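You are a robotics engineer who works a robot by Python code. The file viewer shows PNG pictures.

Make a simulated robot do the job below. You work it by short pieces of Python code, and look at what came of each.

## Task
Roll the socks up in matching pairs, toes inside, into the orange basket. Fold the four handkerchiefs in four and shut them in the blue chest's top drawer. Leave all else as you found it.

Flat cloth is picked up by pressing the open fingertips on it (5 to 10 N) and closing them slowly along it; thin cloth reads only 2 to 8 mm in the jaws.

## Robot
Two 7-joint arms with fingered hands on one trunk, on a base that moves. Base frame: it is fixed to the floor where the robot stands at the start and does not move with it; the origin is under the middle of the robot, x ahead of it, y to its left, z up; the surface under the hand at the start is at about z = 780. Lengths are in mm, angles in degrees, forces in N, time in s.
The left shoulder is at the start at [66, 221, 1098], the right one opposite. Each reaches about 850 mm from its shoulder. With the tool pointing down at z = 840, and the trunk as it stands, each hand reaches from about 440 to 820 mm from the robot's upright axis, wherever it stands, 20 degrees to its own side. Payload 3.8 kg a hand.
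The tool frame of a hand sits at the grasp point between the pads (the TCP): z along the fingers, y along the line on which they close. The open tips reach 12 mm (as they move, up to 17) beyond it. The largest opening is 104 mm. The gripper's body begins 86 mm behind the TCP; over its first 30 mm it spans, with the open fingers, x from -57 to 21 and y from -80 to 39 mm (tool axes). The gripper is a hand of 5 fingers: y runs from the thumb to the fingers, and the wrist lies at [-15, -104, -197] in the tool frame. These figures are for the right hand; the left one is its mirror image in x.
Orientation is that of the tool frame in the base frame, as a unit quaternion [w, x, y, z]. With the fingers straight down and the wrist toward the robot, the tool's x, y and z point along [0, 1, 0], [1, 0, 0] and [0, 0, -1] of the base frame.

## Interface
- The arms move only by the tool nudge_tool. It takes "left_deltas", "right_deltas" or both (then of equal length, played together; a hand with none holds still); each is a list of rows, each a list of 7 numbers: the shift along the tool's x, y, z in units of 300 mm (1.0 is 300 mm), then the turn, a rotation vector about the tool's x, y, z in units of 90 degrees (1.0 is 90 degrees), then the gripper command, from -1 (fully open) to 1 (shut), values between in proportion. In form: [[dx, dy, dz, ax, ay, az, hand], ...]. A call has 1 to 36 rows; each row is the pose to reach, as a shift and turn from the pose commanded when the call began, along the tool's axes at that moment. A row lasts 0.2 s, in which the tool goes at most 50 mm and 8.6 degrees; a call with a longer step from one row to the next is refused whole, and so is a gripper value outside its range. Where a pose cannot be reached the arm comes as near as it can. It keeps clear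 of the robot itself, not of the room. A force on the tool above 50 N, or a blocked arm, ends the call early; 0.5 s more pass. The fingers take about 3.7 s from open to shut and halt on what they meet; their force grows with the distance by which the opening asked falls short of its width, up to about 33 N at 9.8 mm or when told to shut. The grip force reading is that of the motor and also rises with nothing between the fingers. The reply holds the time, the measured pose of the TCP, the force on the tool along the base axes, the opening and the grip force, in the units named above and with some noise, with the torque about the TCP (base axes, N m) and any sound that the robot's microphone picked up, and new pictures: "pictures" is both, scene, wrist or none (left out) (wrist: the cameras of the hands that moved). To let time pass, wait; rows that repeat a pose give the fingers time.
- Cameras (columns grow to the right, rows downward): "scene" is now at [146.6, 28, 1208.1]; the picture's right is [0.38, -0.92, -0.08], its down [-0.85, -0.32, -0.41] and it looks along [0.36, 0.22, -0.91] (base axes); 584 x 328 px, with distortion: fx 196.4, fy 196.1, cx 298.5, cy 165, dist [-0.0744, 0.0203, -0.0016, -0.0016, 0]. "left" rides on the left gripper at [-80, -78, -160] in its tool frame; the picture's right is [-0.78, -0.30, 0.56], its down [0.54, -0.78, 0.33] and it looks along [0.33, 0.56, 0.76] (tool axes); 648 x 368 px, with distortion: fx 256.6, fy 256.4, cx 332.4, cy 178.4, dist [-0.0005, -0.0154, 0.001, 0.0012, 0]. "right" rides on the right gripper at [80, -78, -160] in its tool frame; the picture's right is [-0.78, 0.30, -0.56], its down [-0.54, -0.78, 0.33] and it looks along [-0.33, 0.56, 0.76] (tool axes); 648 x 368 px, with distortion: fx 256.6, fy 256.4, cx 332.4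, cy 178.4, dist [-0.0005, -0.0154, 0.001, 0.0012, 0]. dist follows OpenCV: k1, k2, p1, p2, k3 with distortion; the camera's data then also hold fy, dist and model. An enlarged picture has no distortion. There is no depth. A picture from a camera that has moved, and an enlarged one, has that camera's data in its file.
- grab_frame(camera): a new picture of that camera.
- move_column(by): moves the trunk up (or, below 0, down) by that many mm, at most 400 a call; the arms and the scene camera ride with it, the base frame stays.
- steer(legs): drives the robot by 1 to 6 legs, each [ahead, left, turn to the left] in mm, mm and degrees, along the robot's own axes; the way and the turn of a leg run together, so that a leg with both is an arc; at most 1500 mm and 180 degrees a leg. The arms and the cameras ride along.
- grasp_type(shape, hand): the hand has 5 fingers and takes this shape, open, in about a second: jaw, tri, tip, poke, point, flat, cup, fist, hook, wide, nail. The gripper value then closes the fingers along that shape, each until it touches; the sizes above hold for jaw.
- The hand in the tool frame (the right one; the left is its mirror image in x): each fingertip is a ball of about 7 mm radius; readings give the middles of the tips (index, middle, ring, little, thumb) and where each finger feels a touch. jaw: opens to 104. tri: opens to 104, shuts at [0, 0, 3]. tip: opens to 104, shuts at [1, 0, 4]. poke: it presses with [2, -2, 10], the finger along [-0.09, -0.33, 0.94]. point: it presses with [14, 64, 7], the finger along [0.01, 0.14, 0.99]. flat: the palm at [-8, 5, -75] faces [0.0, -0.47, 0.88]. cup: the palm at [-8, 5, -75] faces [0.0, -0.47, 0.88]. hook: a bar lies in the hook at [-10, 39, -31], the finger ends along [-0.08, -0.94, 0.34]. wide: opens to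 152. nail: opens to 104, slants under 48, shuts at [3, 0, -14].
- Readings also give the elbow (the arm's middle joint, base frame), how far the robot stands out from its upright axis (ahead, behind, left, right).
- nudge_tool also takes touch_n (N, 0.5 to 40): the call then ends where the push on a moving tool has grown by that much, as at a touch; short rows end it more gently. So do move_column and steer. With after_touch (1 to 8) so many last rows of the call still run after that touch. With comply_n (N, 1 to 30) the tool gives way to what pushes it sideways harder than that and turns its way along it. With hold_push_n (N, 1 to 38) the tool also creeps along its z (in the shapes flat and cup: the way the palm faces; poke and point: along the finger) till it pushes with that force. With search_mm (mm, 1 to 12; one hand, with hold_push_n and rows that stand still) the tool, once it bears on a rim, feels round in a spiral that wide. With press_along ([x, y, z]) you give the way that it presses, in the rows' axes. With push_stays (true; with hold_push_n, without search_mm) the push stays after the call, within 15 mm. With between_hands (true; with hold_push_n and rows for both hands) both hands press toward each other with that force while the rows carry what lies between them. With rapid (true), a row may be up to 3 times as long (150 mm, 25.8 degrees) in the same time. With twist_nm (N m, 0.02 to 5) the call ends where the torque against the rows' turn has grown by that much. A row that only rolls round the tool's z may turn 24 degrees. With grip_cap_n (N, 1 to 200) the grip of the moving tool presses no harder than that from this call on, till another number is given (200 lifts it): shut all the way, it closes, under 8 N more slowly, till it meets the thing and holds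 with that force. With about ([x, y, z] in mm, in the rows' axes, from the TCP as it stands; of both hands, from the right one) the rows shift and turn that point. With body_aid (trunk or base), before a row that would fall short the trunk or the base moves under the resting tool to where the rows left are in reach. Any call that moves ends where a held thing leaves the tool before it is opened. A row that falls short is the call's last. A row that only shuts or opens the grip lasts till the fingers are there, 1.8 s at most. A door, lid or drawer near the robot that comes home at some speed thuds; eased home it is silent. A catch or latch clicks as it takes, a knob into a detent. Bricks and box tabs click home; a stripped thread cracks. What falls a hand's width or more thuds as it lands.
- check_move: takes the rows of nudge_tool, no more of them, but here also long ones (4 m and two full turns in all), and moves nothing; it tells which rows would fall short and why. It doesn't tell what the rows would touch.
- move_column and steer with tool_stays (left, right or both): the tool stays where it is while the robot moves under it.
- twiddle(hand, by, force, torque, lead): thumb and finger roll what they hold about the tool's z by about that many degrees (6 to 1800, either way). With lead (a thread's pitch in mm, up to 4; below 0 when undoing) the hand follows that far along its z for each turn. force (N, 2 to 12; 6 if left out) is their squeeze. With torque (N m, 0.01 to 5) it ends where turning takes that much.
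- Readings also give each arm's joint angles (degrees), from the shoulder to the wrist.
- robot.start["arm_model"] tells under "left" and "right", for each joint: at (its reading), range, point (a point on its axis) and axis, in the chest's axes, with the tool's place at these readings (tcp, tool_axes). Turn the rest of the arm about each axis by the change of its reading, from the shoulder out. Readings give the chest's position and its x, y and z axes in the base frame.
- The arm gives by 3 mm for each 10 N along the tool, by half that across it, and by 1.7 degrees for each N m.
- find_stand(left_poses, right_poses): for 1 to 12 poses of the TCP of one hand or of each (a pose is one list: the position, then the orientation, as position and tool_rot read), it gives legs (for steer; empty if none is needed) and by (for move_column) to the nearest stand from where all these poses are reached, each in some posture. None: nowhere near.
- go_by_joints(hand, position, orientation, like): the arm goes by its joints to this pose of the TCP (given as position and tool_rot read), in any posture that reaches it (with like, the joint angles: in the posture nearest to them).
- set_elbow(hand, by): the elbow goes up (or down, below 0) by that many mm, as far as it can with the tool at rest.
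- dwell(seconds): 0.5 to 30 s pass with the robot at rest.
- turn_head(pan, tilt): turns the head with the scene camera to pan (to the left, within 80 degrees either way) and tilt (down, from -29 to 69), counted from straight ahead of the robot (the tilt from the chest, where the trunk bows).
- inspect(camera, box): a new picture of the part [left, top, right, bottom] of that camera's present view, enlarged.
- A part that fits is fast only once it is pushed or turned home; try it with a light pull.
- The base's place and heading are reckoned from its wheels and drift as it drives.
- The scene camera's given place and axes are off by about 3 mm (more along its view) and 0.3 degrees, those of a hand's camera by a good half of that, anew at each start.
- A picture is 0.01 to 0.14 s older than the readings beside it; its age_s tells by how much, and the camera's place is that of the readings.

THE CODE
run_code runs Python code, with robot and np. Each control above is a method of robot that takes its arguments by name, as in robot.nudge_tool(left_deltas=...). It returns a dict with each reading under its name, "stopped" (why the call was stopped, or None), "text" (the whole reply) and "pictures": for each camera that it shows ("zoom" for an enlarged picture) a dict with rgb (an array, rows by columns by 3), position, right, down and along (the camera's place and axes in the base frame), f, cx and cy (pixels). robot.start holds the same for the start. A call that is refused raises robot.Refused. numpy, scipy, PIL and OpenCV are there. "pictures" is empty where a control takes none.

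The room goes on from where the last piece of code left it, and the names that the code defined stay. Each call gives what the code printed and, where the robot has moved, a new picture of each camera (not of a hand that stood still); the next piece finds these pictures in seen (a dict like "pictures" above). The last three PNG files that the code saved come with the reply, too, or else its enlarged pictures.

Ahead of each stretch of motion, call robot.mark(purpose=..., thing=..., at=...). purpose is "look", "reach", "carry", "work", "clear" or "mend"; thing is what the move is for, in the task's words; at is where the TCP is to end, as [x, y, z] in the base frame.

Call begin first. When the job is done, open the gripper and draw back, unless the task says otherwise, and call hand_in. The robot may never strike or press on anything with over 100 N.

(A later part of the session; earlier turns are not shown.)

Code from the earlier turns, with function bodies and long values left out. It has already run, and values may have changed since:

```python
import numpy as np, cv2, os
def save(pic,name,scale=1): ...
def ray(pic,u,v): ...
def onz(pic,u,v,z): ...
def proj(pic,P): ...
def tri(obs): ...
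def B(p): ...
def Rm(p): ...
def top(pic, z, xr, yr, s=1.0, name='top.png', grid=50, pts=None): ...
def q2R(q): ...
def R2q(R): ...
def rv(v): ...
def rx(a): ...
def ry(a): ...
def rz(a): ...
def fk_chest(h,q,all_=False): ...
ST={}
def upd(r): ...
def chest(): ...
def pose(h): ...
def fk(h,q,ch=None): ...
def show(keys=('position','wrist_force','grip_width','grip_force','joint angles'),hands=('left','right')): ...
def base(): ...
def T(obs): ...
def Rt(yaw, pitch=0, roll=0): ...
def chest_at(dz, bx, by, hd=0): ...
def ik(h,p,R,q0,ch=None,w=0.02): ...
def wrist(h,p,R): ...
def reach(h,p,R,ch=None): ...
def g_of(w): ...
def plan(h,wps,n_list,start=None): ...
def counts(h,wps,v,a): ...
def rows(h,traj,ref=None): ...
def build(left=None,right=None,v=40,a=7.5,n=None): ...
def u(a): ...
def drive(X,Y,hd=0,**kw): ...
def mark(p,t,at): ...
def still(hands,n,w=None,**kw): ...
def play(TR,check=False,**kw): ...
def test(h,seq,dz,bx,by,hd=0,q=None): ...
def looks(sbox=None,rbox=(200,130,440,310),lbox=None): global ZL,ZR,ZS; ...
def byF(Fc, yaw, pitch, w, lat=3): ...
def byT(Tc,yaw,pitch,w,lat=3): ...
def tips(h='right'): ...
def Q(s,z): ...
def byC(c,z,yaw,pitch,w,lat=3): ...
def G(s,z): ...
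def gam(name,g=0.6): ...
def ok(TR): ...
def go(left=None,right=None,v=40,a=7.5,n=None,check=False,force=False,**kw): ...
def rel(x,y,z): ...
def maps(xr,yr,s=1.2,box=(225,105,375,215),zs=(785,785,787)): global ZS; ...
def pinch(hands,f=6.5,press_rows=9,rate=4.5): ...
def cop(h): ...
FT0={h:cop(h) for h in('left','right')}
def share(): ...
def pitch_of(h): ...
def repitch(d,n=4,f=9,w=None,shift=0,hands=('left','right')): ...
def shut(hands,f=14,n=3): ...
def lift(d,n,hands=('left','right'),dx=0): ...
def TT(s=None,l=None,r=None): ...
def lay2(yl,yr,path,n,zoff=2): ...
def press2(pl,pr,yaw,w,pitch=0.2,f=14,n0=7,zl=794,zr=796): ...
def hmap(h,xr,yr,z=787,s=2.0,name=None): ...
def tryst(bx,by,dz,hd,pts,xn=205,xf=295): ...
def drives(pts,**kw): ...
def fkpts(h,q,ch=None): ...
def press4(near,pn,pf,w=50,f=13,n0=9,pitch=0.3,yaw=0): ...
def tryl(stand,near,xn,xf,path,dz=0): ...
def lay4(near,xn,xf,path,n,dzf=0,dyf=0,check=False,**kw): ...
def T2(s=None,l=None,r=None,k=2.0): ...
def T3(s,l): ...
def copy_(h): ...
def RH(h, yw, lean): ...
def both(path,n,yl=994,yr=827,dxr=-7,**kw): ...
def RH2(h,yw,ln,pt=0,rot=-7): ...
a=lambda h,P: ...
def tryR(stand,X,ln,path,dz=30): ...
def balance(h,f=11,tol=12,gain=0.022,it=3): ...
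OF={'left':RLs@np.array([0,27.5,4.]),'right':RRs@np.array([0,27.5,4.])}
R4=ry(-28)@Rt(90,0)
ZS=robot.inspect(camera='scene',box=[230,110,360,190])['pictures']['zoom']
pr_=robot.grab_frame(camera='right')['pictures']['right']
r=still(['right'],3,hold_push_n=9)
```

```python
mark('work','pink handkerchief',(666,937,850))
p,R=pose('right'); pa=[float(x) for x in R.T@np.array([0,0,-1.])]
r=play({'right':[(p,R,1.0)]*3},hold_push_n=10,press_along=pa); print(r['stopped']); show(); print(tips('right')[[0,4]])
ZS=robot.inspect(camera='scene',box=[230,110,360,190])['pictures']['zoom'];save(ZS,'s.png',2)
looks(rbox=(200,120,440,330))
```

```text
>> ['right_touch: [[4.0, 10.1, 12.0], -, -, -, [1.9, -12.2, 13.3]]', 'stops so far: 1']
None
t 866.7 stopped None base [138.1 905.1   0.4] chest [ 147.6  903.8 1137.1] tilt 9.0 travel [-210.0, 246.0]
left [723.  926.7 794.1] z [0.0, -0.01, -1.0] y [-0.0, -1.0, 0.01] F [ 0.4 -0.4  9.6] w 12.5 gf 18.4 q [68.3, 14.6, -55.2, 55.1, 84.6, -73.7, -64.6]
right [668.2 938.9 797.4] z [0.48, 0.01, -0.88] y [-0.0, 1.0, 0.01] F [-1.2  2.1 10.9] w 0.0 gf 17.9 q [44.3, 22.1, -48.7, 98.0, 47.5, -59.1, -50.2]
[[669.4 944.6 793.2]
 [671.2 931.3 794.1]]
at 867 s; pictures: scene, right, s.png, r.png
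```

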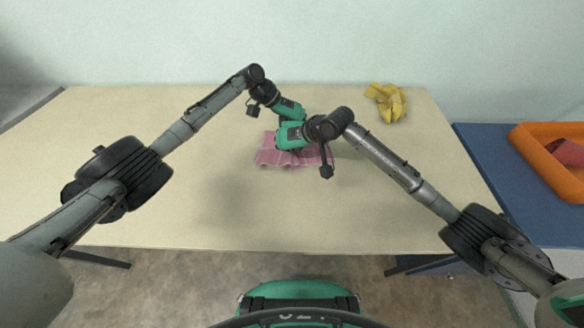

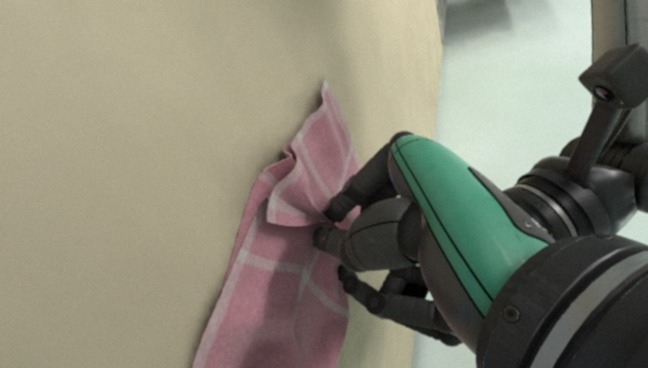

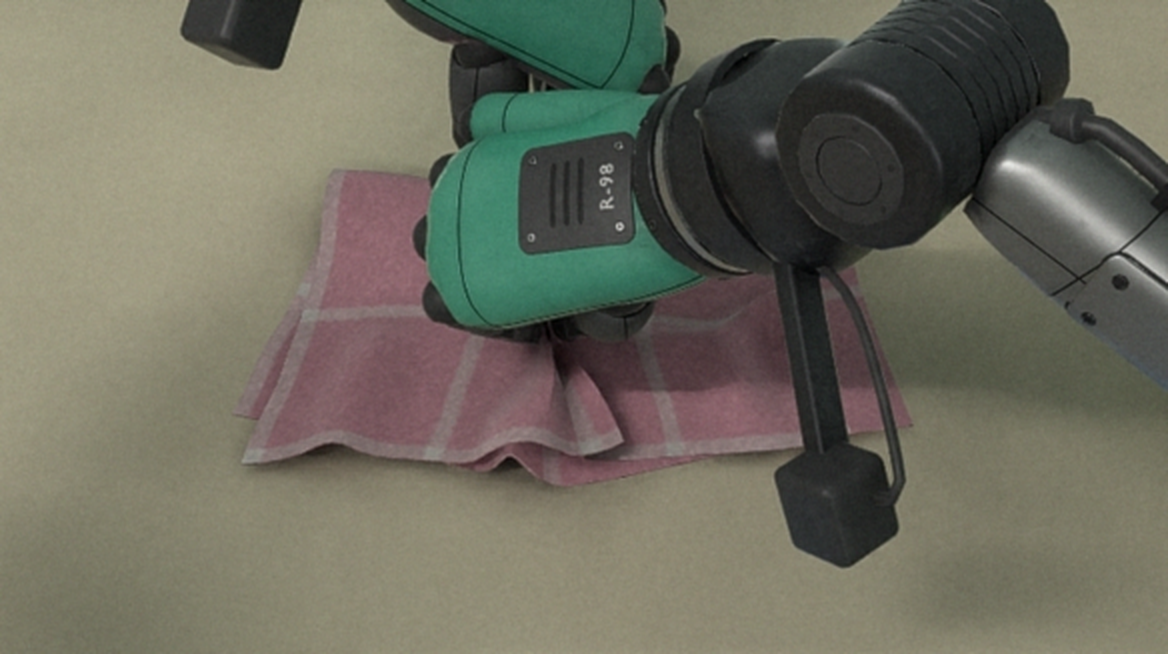

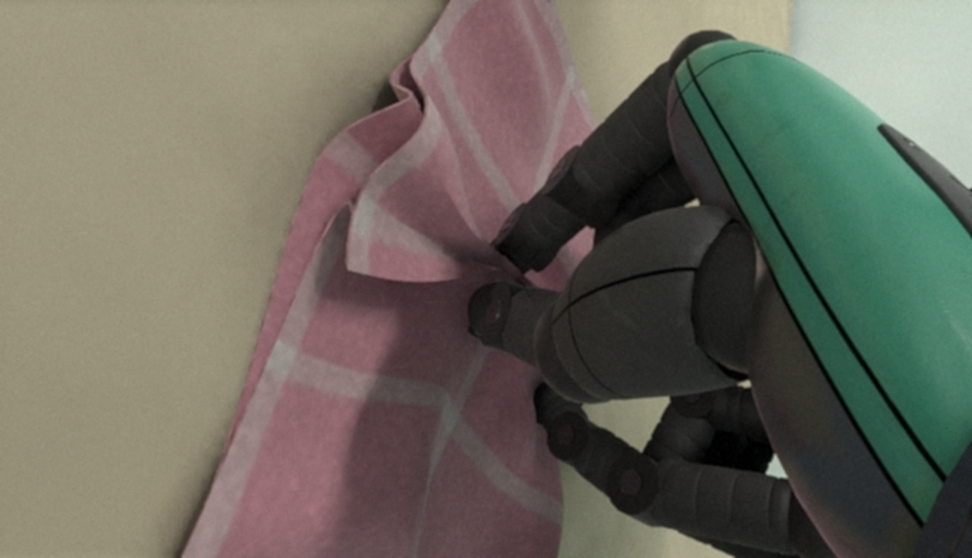

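```python
pL,RLc=pose('left');pR,RRc=pose('right')
r=go(left=[(pL+[0,3,75],RLc,0)],right=[(pR+[0,-3,75],RRc,0)],n=[6]); print(r['stopped']); show()
ZS=robot.inspect(camera='scene',box=[230,110,360,190])['pictures']['zoom'];save(ZS,'s.png',2)
looks(rbox=(170,100,440,368),lbox=(280,60,600,368))
```

```text
>> ['stops so far: 1']
None
t 869.0 stopped None base [138.2 905.1   0.5] chest [ 149.5  904.2 1136.7] tilt 9.2 travel [-210.0, 246.0]
left [723.2 929.6 862.8] z [0.0, -0.01, -1.0] y [-0.01, -1.0, 0.01] F [-0.  -0.6  0.7] w 11.4 gf 18.2 q [72.5, 16.9, -52.8, 61.7, 85.0, -79.9, -57.9]
right [669.9 934.9 865. ] z [0.47, 0.0, -0.88] y [-0.0, 1.0, 0.0] F [0.1 0.7 0.1] w 0.0 gf 8.1 q [50.1, 22.2, -46.1, 102.9, 50.3, -68.3, -45.9]
at 870 s; pictures: scene, right, left, s.png, r.png, l.png
```

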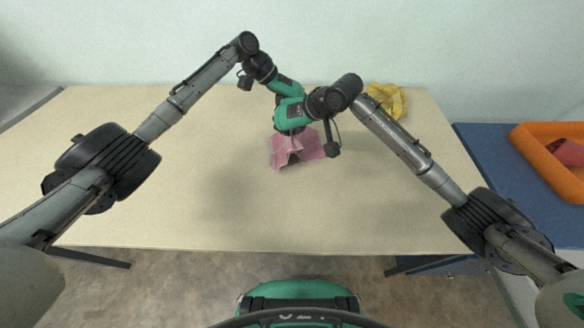

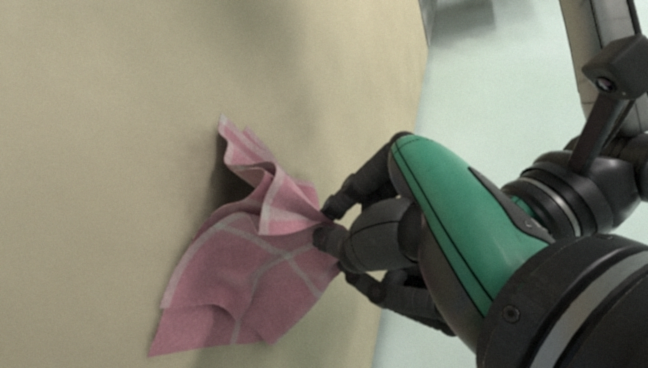

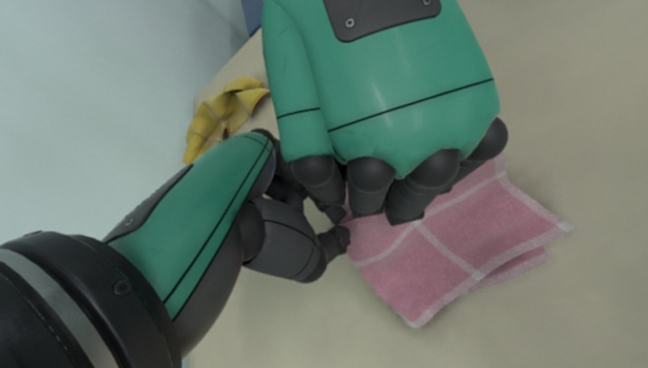

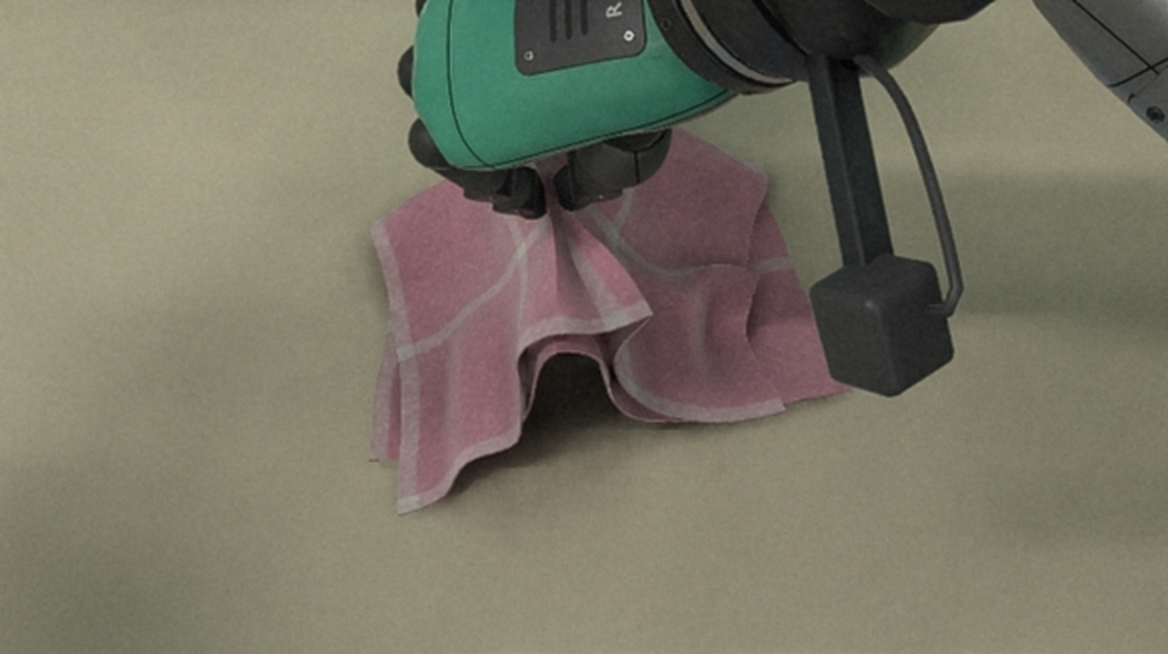

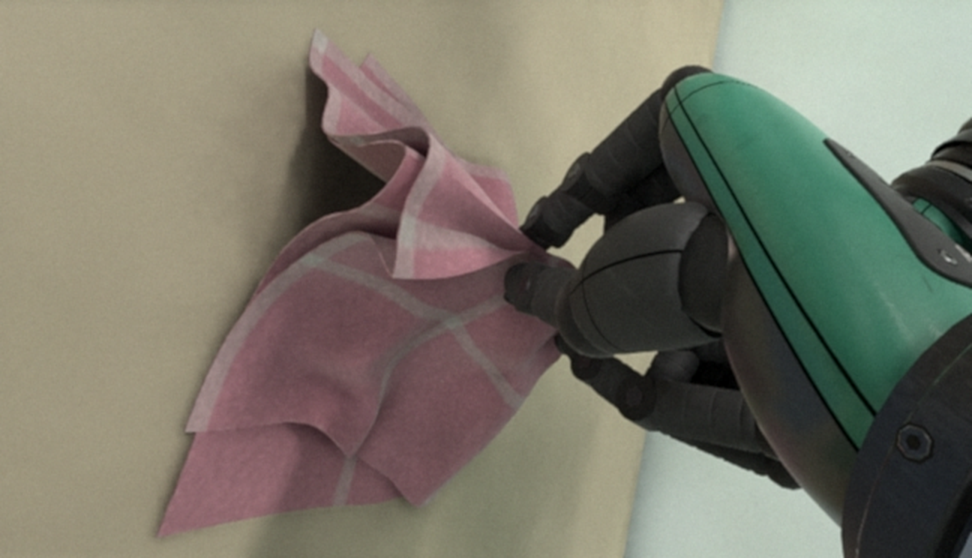

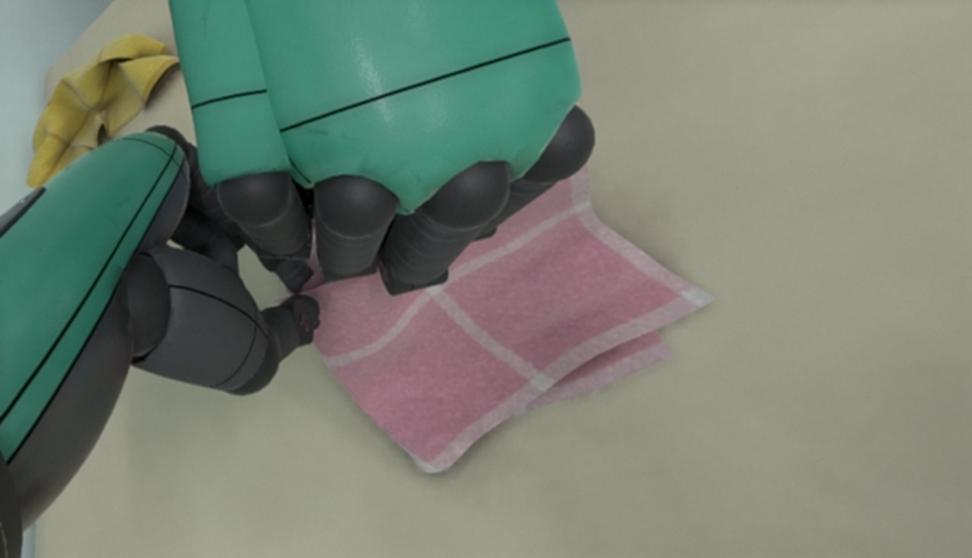

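```python
mark('mend','pink handkerchief middle',(655,935,862))
pL,RLc=pose('left');pR,RRc=pose('right')
r=go(left=[(pL+[3,0,12],RLc,0)],right=[(pR+[-10,0,2],RRc,56)],n=[10]); print(r['stopped']); show()
ZS=robot.inspect(camera='scene',box=[230,110,360,190])['pictures']['zoom'];save(ZS,'s.png',2)
looks(rbox=(170,100,440,368),lbox=(280,60,600,368))
```

```text
>> ['stops so far: 1']
None
t 872.3 stopped None base [138.2 905.1   0.5] chest [ 149.4  904.1 1136.7] tilt 9.2 travel [-210.0, 246.0]
left [726.1 930.1 874.9] z [0.0, -0.01, -1.0] y [-0.01, -1.0, 0.01] F [-0.1 -0.5  0.5] w 11.4 gf 17.7 q [73.7, 16.6, -52.4, 61.1, 85.3, -80.9, -57.6]
right [659.9 934.5 867.5] z [0.47, 0.0, -0.88] y [-0.0, 1.0, 0.0] F [0.3 0.5 0.1] w 55.9 gf 0.0 q [49.3, 23.0, -46.1, 105.4, 49.7, -68.9, -44.5]
at 872 s; pictures: scene, right, left, s.png, r.png, l.png
```

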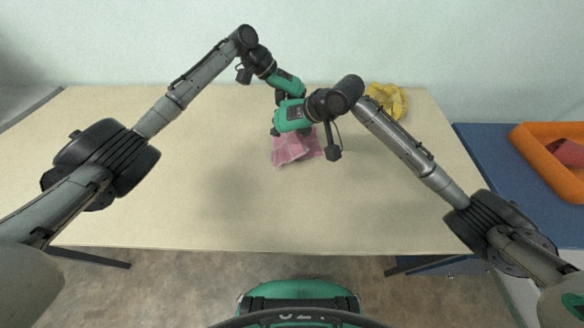

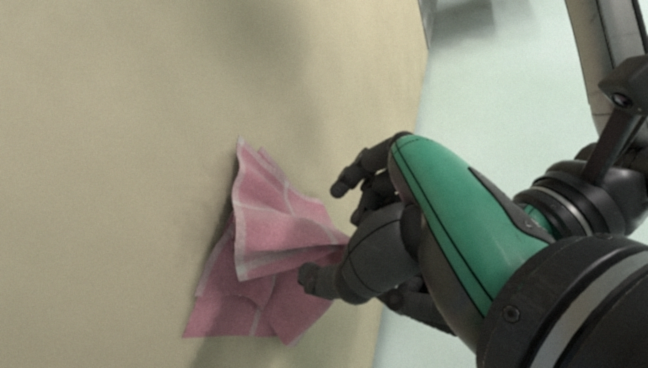

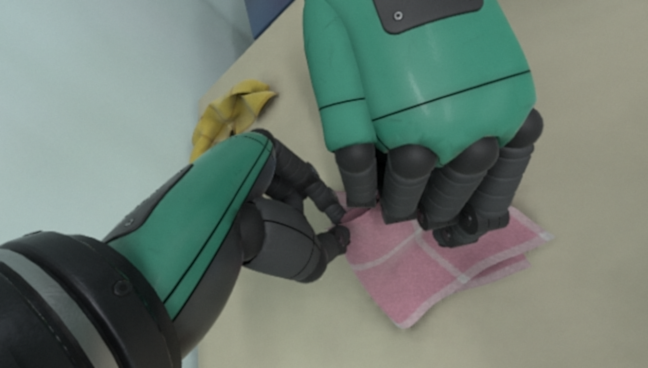

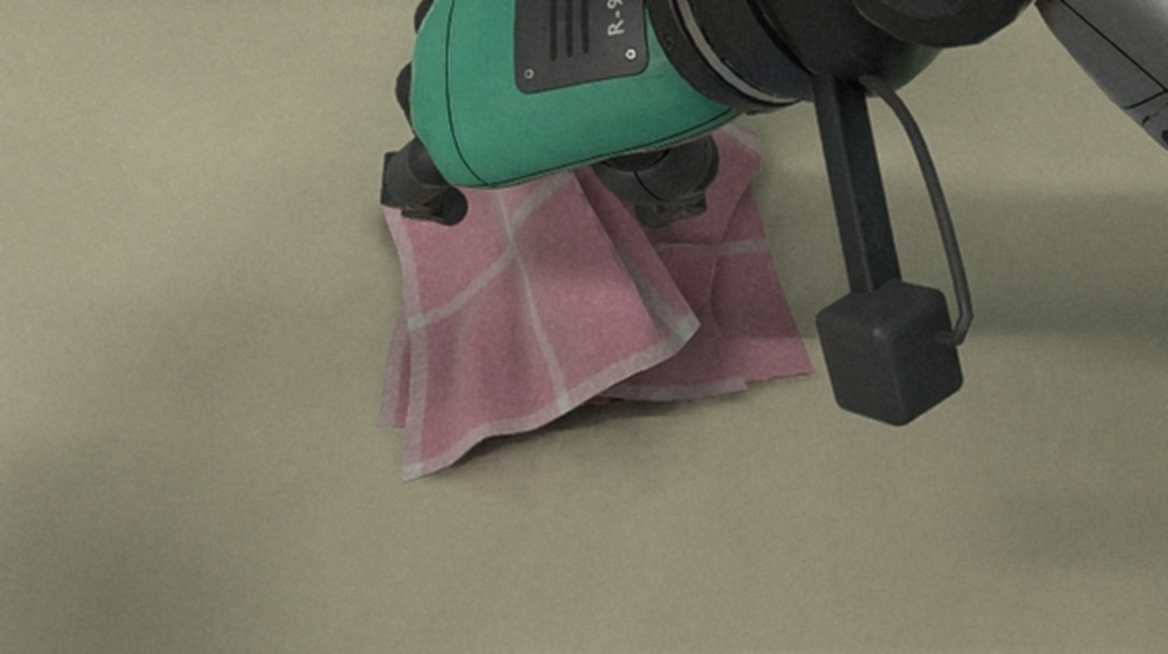

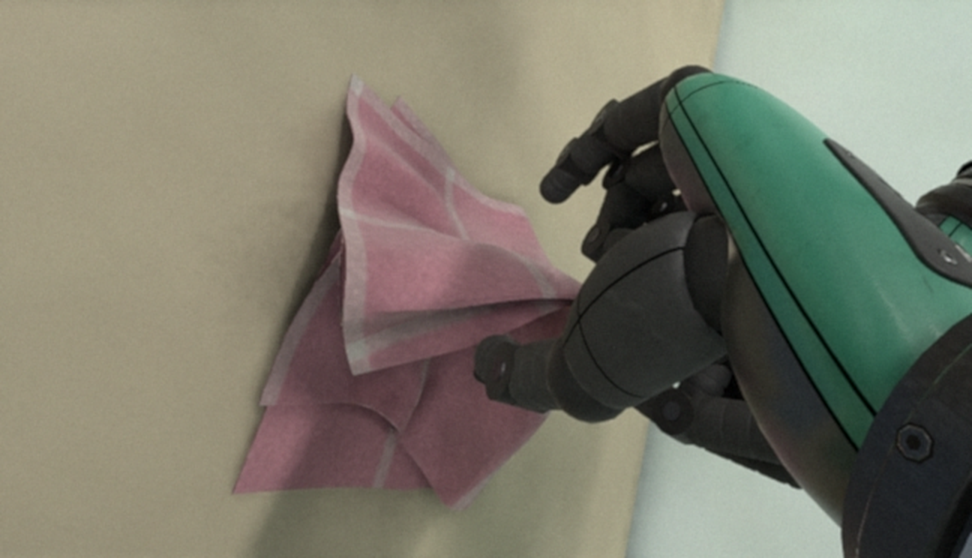

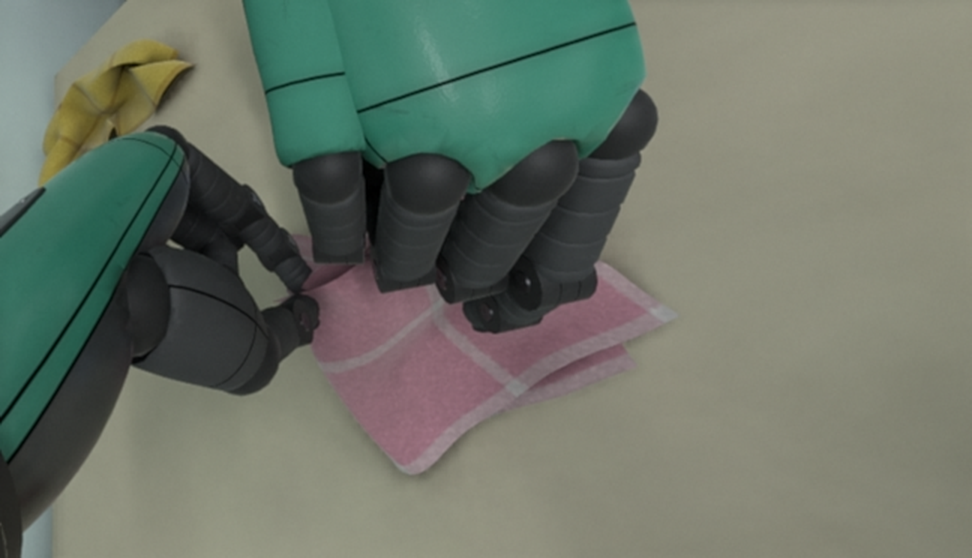

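```python
R5=ry(-48)@Rt(90,-10)
r=go(right=[((610,900,862),R5,50)],n=[6]); print(r['stopped']); show(hands=['right'])
ZS=robot.inspect(camera='scene',box=[250,100,360,180])['pictures']['zoom'];save(ZS,'s.png',2)
ZR=robot.inspect(camera='right',box=[190,130,400,340])['pictures']['zoom'];save(ZR,'r.png',2)
ZL=robot.inspect(camera='left',box=[310,100,580,350])['pictures']['zoom'];save(ZL,'l.png',2)
```

```text
>> ['stops so far: 1']
None
t 874.1 stopped None base [138.1 905.1   0.5] chest [ 149.3  904.1 1136.7] tilt 9.1 travel [-210.0, 246.0]
right [609.7 900.2 862.2] z [0.73, 0.17, -0.66] y [-0.12, 0.99, 0.12] F [0.7 0.9 0.1] w 49.0 gf 0.0 q [29.7, 41.0, -42.7, 125.4, 43.7, -43.5, -54.1]
at 874 s; pictures: scene, right, s.png, r.png, l.png
```

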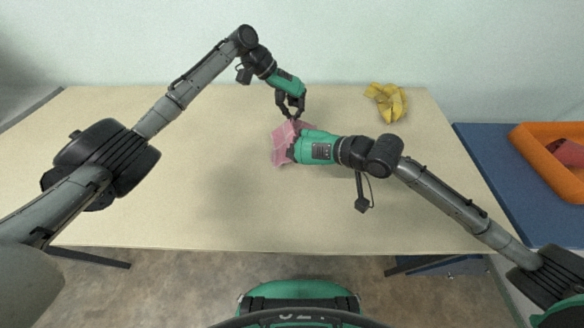

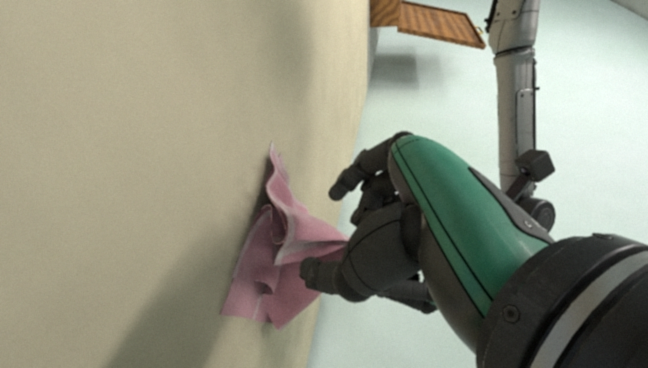

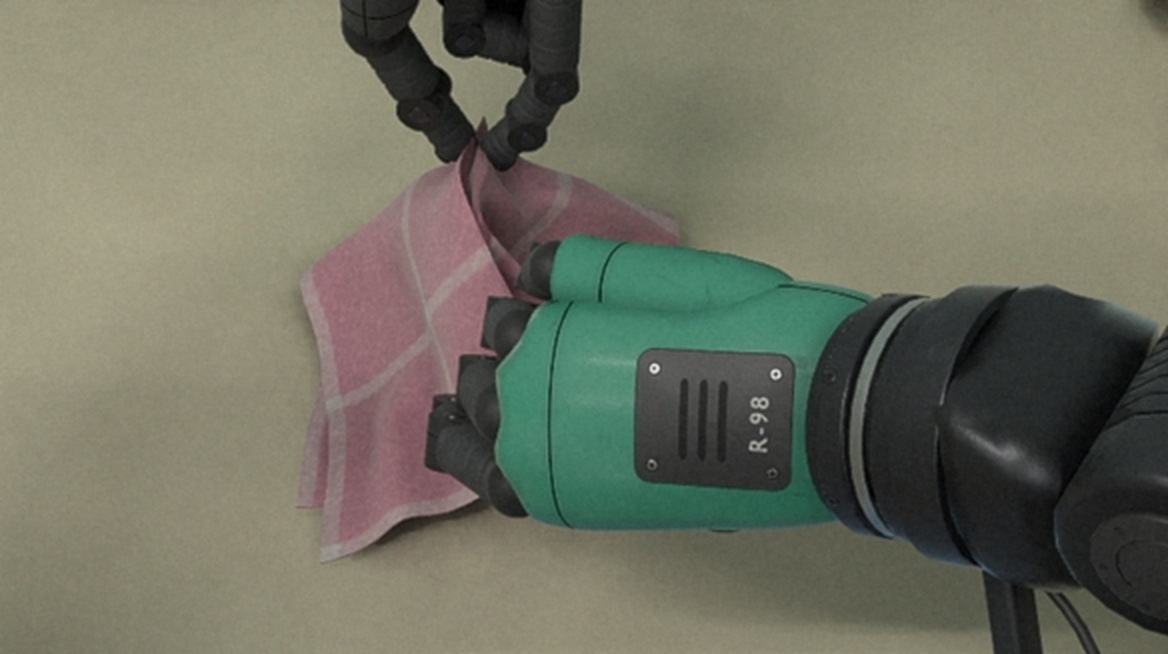

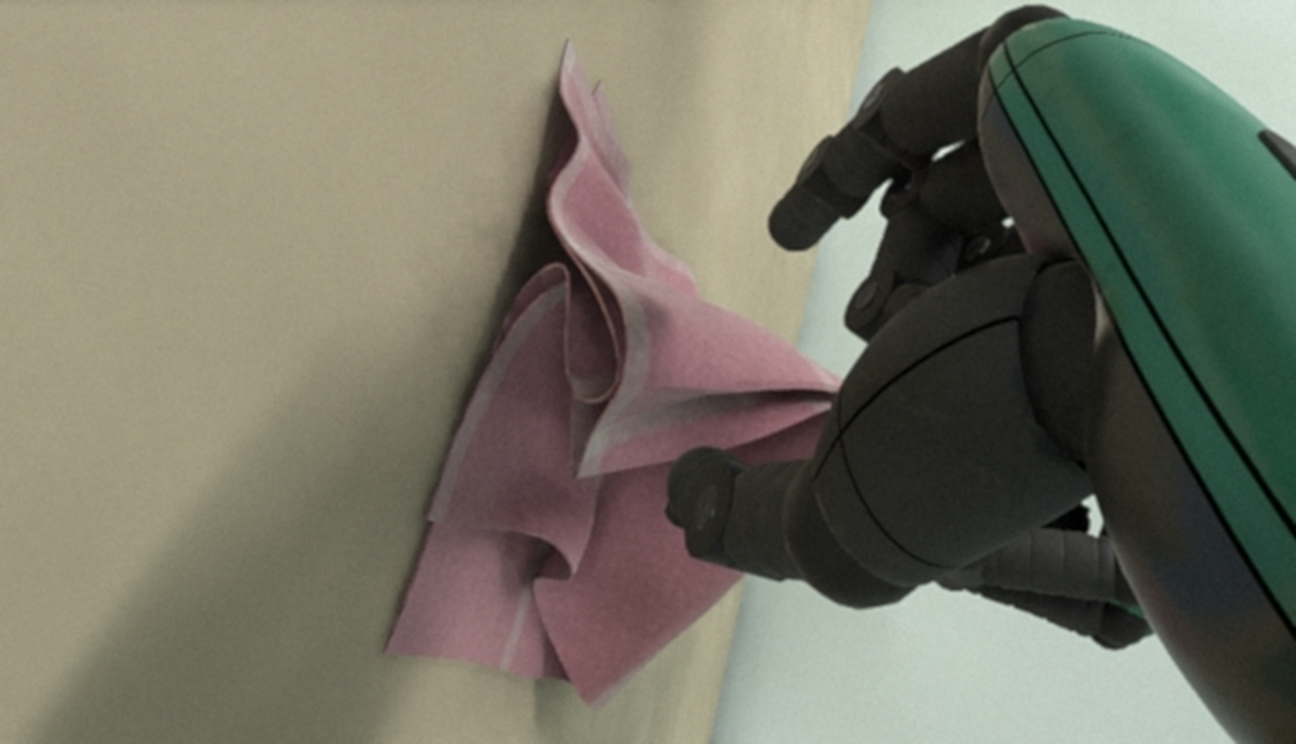

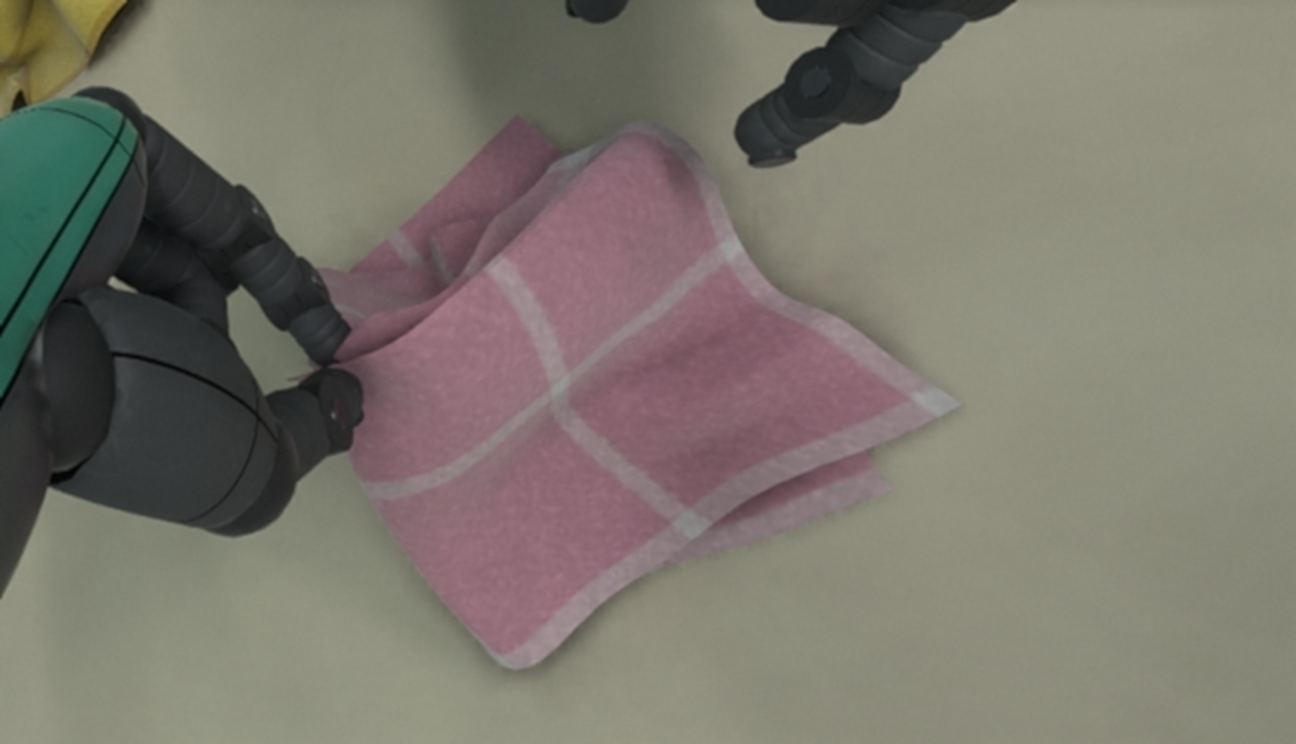

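```python
print('topR',Rm(onz(ZR,430/2,520/2,786)),'botR',Rm(onz(ZR,386/2,652/2,784)),'foldR',Rm(onz(ZR,594/2,709/2,788)))
print('topL',T2((322,560),(961,405),(567,40)),'botL',T2((297,506),(890,490),(600,83)),'foldL',T2((300,277),(515,668),None))
print('botR',T2(None,(518,117),(386,652)))
top(ZR,786,(600,780),(800,960),4.5,'a.png',10)
```

```text
topR [653.5 866.3 786. ] botR [664.5 839.8 784. ] foldR [818.4 866.5 788. ]
topL ([605.0, 985.0, 788.0], [2.2, 2.2, 3.0]) botL ([630.0, 996.0, 788.0], [2.2, 2.2, 2.7]) foldL ([743.0, 1002.0, 792.0], [0.7, 0.7])
botR ([657.0, 838.0, 789.0], [0.7, 0.7])
at 874 s; pictures: a.png
```

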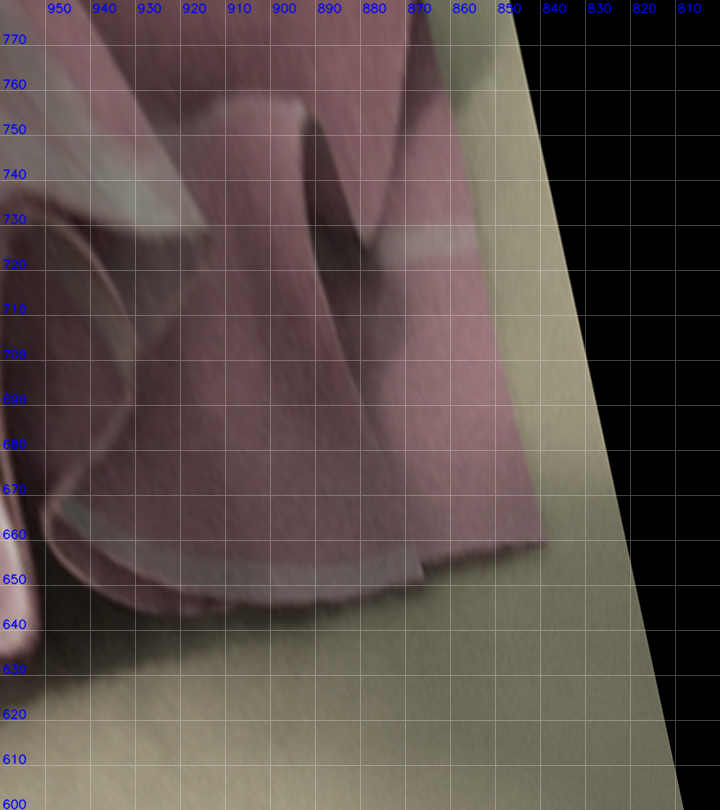

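```python
mark('mend','pink handkerchief',(610,765,802))
RRs=RH2('right',90,14,5,0); OF['right']=RRs@np.array([0,47.5,4.])
r=go(right=[(a('right',(640,850,845)),RH2('right',90,28,0,0),70),(a('right',(658,866,815)),RRs,80),(a('right',(658,871,795)),RRs,80)],n=[5,4,3]); print(r['stopped']); FT0['right']=cop('right')
print(tips('right')[[0,4]],ST['right_wrist_force'])
looks(sbox=(250,100,360,180),rbox=(200,100,440,330))
```

```text
>> ['stops so far: 1']
None
[[658.2 870.9 794.8]
 [656.5 776.9 804. ]] [0.0, 1.0, 0.4]
at 877 s; pictures: scene, right, s.png, r.png
```

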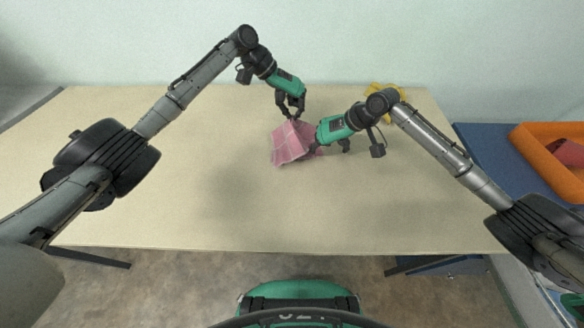

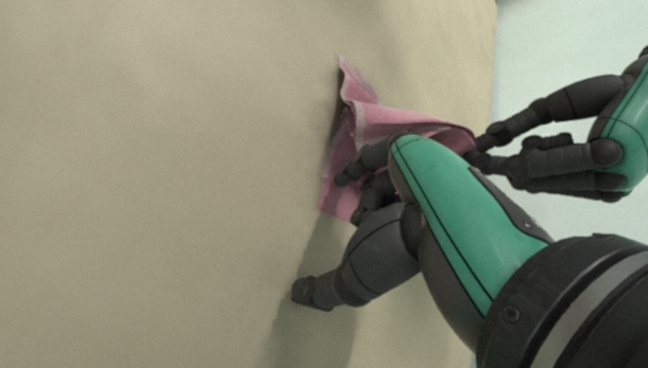

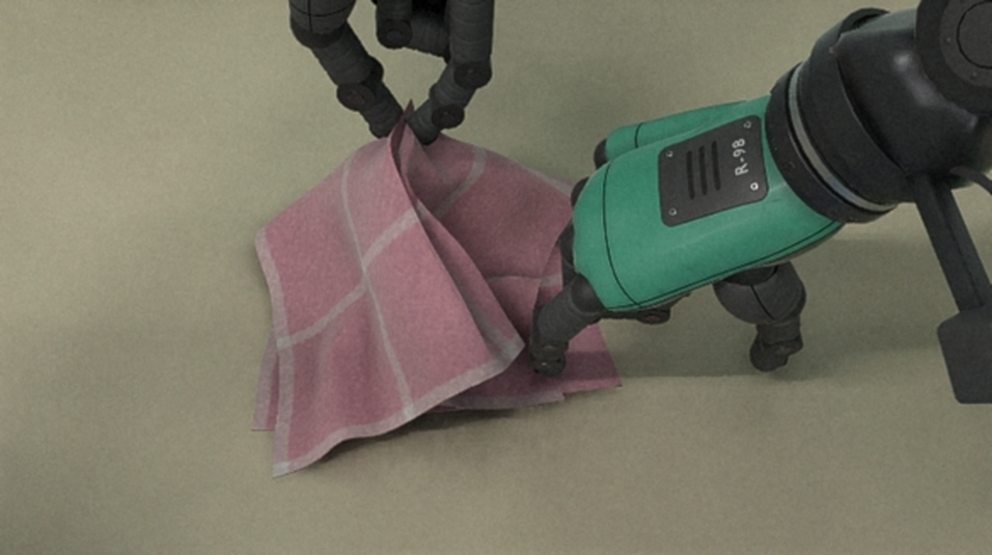

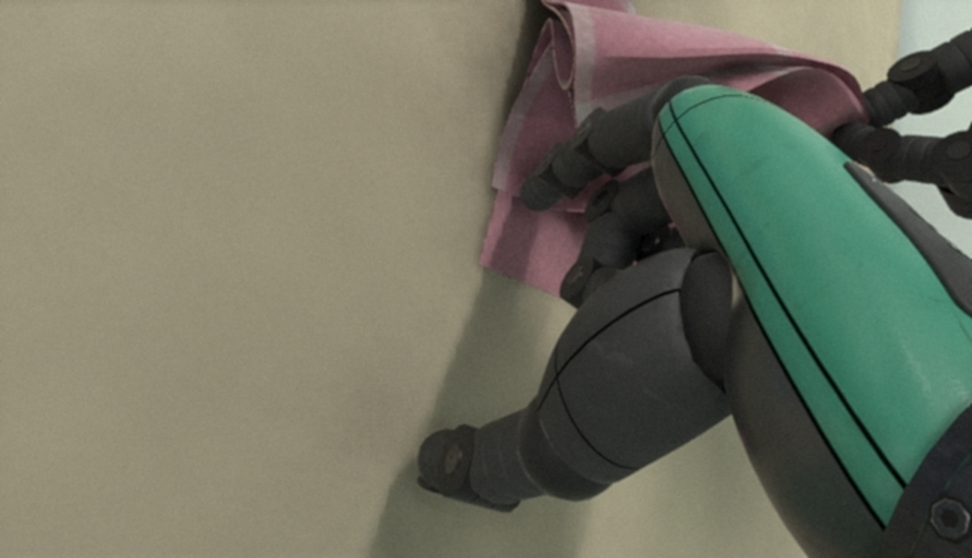

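```python
p,R=pose('right'); pa=[float(x) for x in R.T@np.array([0,0,-1.])]
r=go(right=[(p+[0,2.5,-1],R,None)],n=[3],hold_push_n=4,press_along=pa); print(r['stopped'],copy_('right'),tips('right')[0])
p,R=pose('right'); d=np.array([618,820,0])-tips('right')[0]*[1,1,0]
r=go(right=[(p+d,R,None)],left=[((726,930,803),pose('left')[1],0)],n=[8]); print(r['stopped'],copy_('right'),tips('right')[0]); show()
looks(sbox=(230,110,360,190),rbox=(200,30,440,280))
```

```text
>> ['right_touch: [[2.7, 51.0, 10.8], -, -, -, -]', 'stops so far: 1']
None (np.float64(4.0), np.float64(56.795516326761174)) [658.2 872.  791.7]
  >> ['right_touch: [[2.5, 51.8, 11.4], -, -, -, -]', 'stops so far: 1']
None (np.float64(2.9), np.float64(62.005073689746844)) [617.9 822.4 791. ]
t 880.1 stopped None base [138.1 905.1   0.5] chest [ 149.3  903.9 1137. ] tilt 9.1 travel [-210.0, 246.0]
left [726.3 930.  803.2] z [0.0, -0.01, -1.0] y [-0.0, -1.0, 0.01] F [-0.5 -0.8  1.6] w 11.4 gf 17.6 q [68.6, 14.4, -53.1, 55.2, 83.3, -75.7, -64.2]
right [615.7 775.6 799.3] z [0.25, -0.08, -0.96] y [0.02, 1.0, -0.08] F [0.3 1.4 3.3] w 79.4 gf 0.0 q [40.7, 46.8, -41.1, 109.0, 71.2, -68.8, -53.3]
at 880 s; pictures: scene, right, left, s.png, r.png
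```

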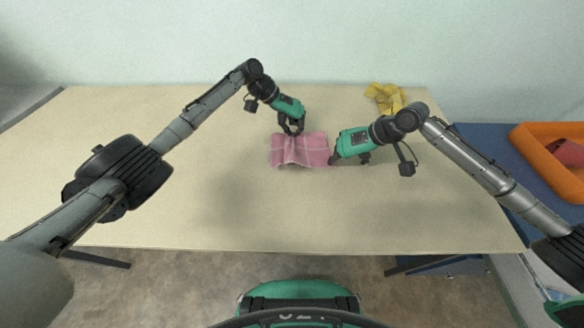

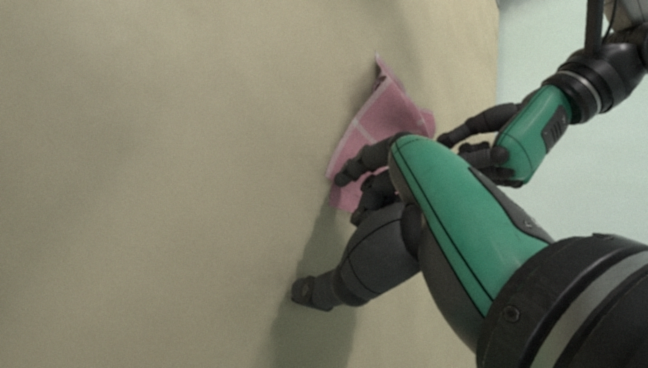

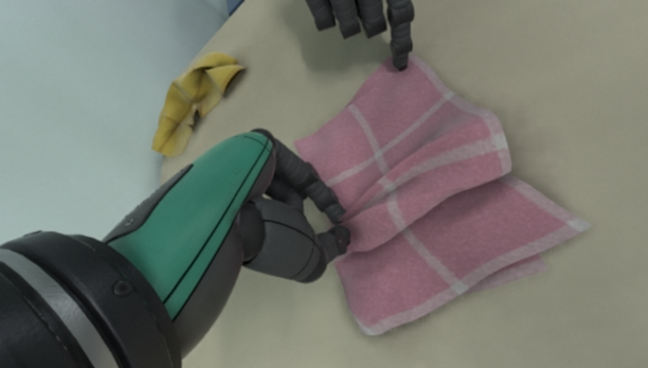

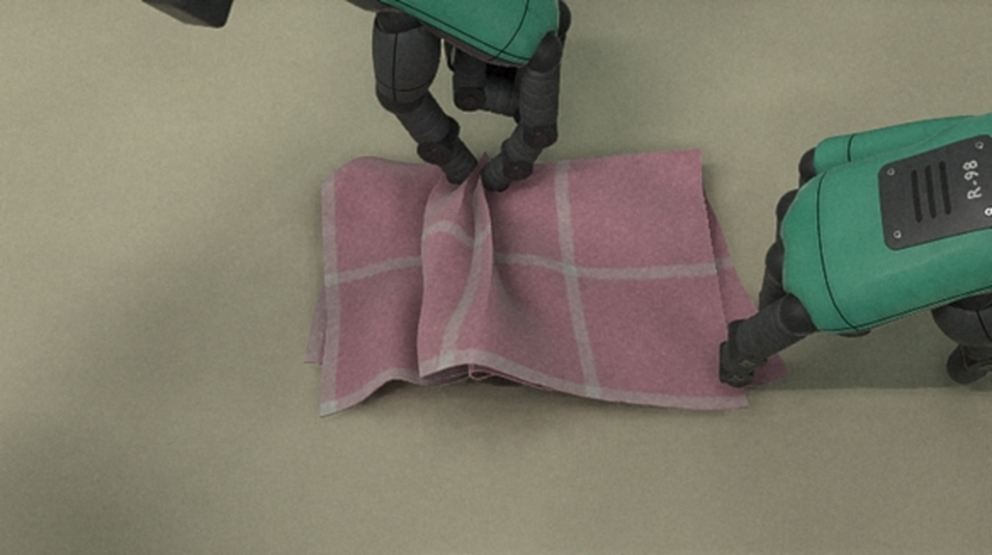

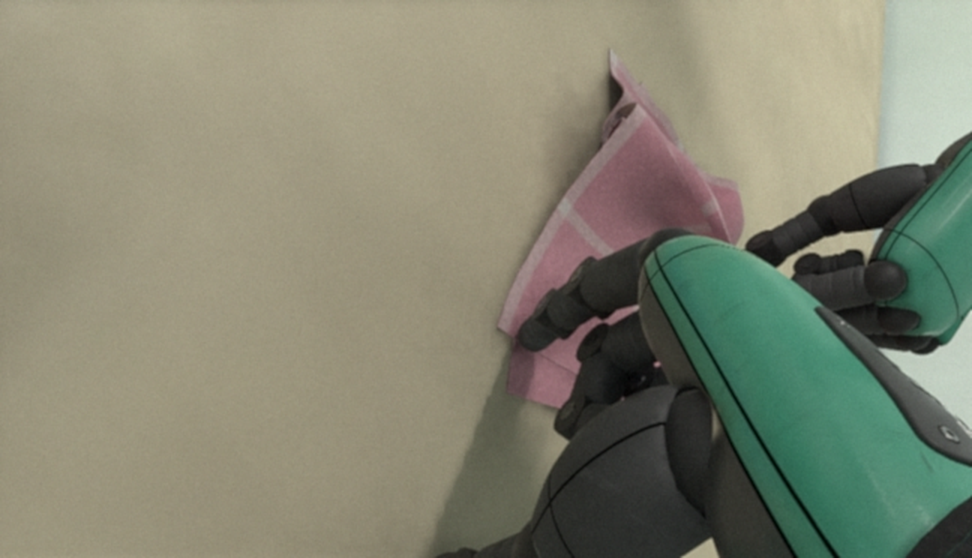

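```python
pL,RLc=pose('left')
RLs=RH2('left',88,6,5,0); OF['left']=RLs@np.array([0,47.5,4.])
r=go(left=[(pL+[0,0,3],RLc,30),(pL+[0,3,40],RLc,45),(a('left',(645,990,835)),RLs,80)],n=[5,3,7]); print(r['stopped']); show(hands=['left'])
FT0['left']=cop('left'); print(tips('left')[[0,4]])
ZS=robot.inspect(camera='scene',box=[230,110,360,190])['pictures']['zoom'];save(ZS,'s.png',2)
pl_=robot.grab_frame(camera='left')['pictures']['left']
top(pl_,784,(580,740),(900,1060),4.5,'a.png',10,pts=tips('left')[[0,4]])
```

```text
>> ['right_touch: [[3.0, 51.0, 10.4], -, -, -, -]', 'stops so far: 1']
None
t 884.3 stopped None base [138.1 905.1   0.4] chest [ 149.5  904.1 1136.5] tilt 9.2 travel [-210.0, 246.0]
left [ 642.5 1036.5  842.4] z [0.1, 0.08, -0.99] y [0.05, -1.0, -0.08] F [-0.3 -0.8  0.6] w 78.0 gf 0.0 q [58.0, 44.0, -49.8, 97.7, 83.0, -75.6, -49.9]
[[ 645.5  991.4  834.8]
 [ 640.1 1085.   843. ]]
at 884 s; pictures: scene, left, s.png, a.png
```

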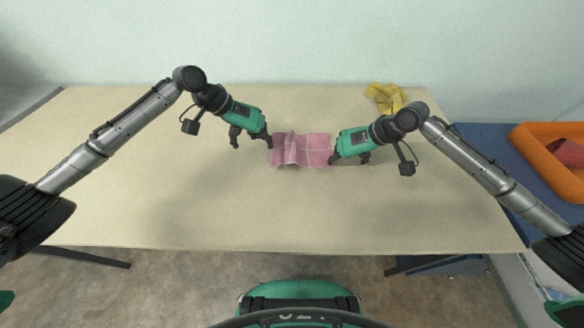

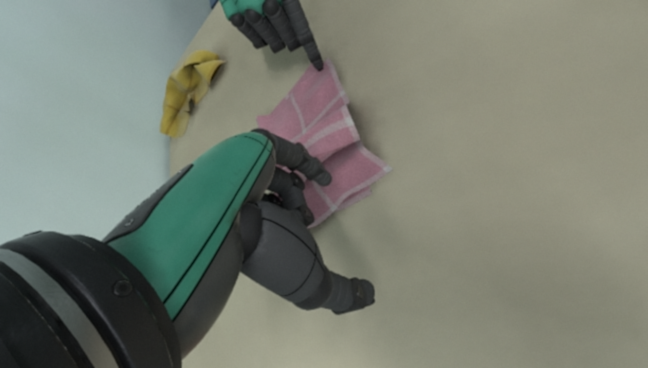

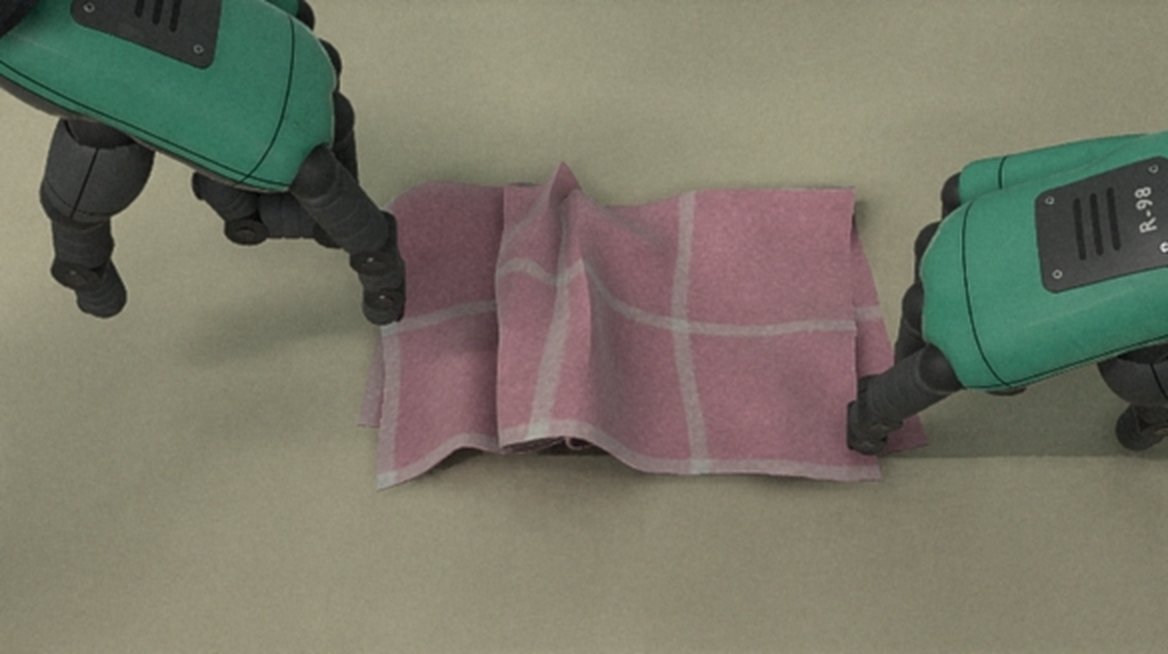

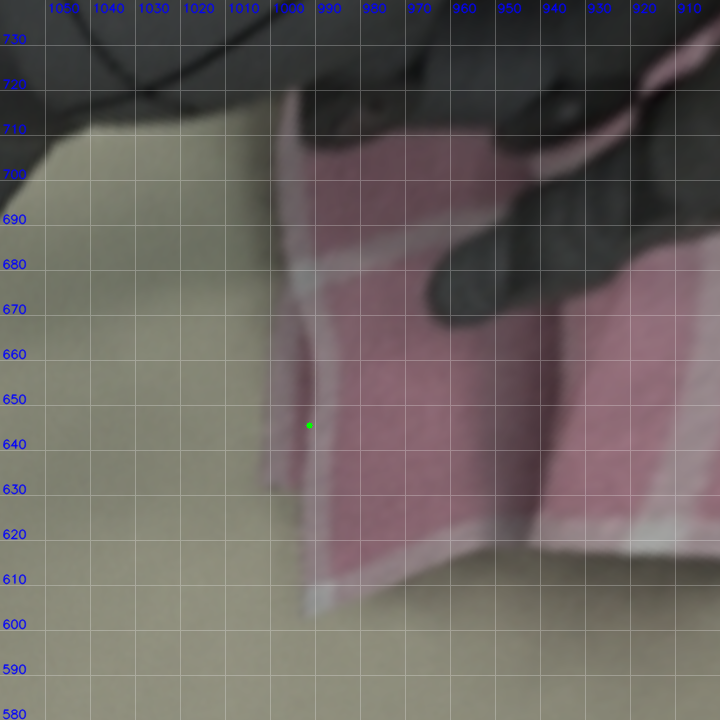

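```python
p,R=pose('left'); OF['left']=tips('left')[0]-p; paL=[float(x) for x in R.T@np.array([0,0,-1.])]
r=go(left=[(a('left',(655,983,806)),R,None),(a('left',(655,983,792.5)),R,None)],n=[3,2]); print(r['stopped'])
r=still(['left'],2,hold_push_n=7,press_along=paL); print(copy_('left'),tips('left')[0])
p,R=pose('left')
r=go(left=[(p+[0,69,0],R,None)],n=[9],hold_push_n=7,press_along=paL); print(r['stopped'],copy_('left'),ST['left_wrist_force'],ST['right_wrist_force'],tips('left')[0])
ZS=robot.inspect(camera='scene',box=[230,110,360,190])['pictures']['zoom'];save(ZS,'s.png',2)
```

```text
>> ['right_touch: [[3.0, 51.5, 10.9], -, -, -, -]', 'stops so far: 1']
None
  >> ['stops so far: 1']
(np.float64(4.2), np.float64(42.36337206770498)) [655.3 981.4 791.8]
  >> ['right_touch: [[3.6, 52.1, 10.9], -, -, -, -]', 'stops so far: 1']
None (np.float64(6.4), np.float64(52.385708248614)) [0.5, -2.1, 7.0] [0.0, 0.8, 3.1] [ 653.7 1048.5  791.1]
at 889 s; pictures: scene, left, s.png
```

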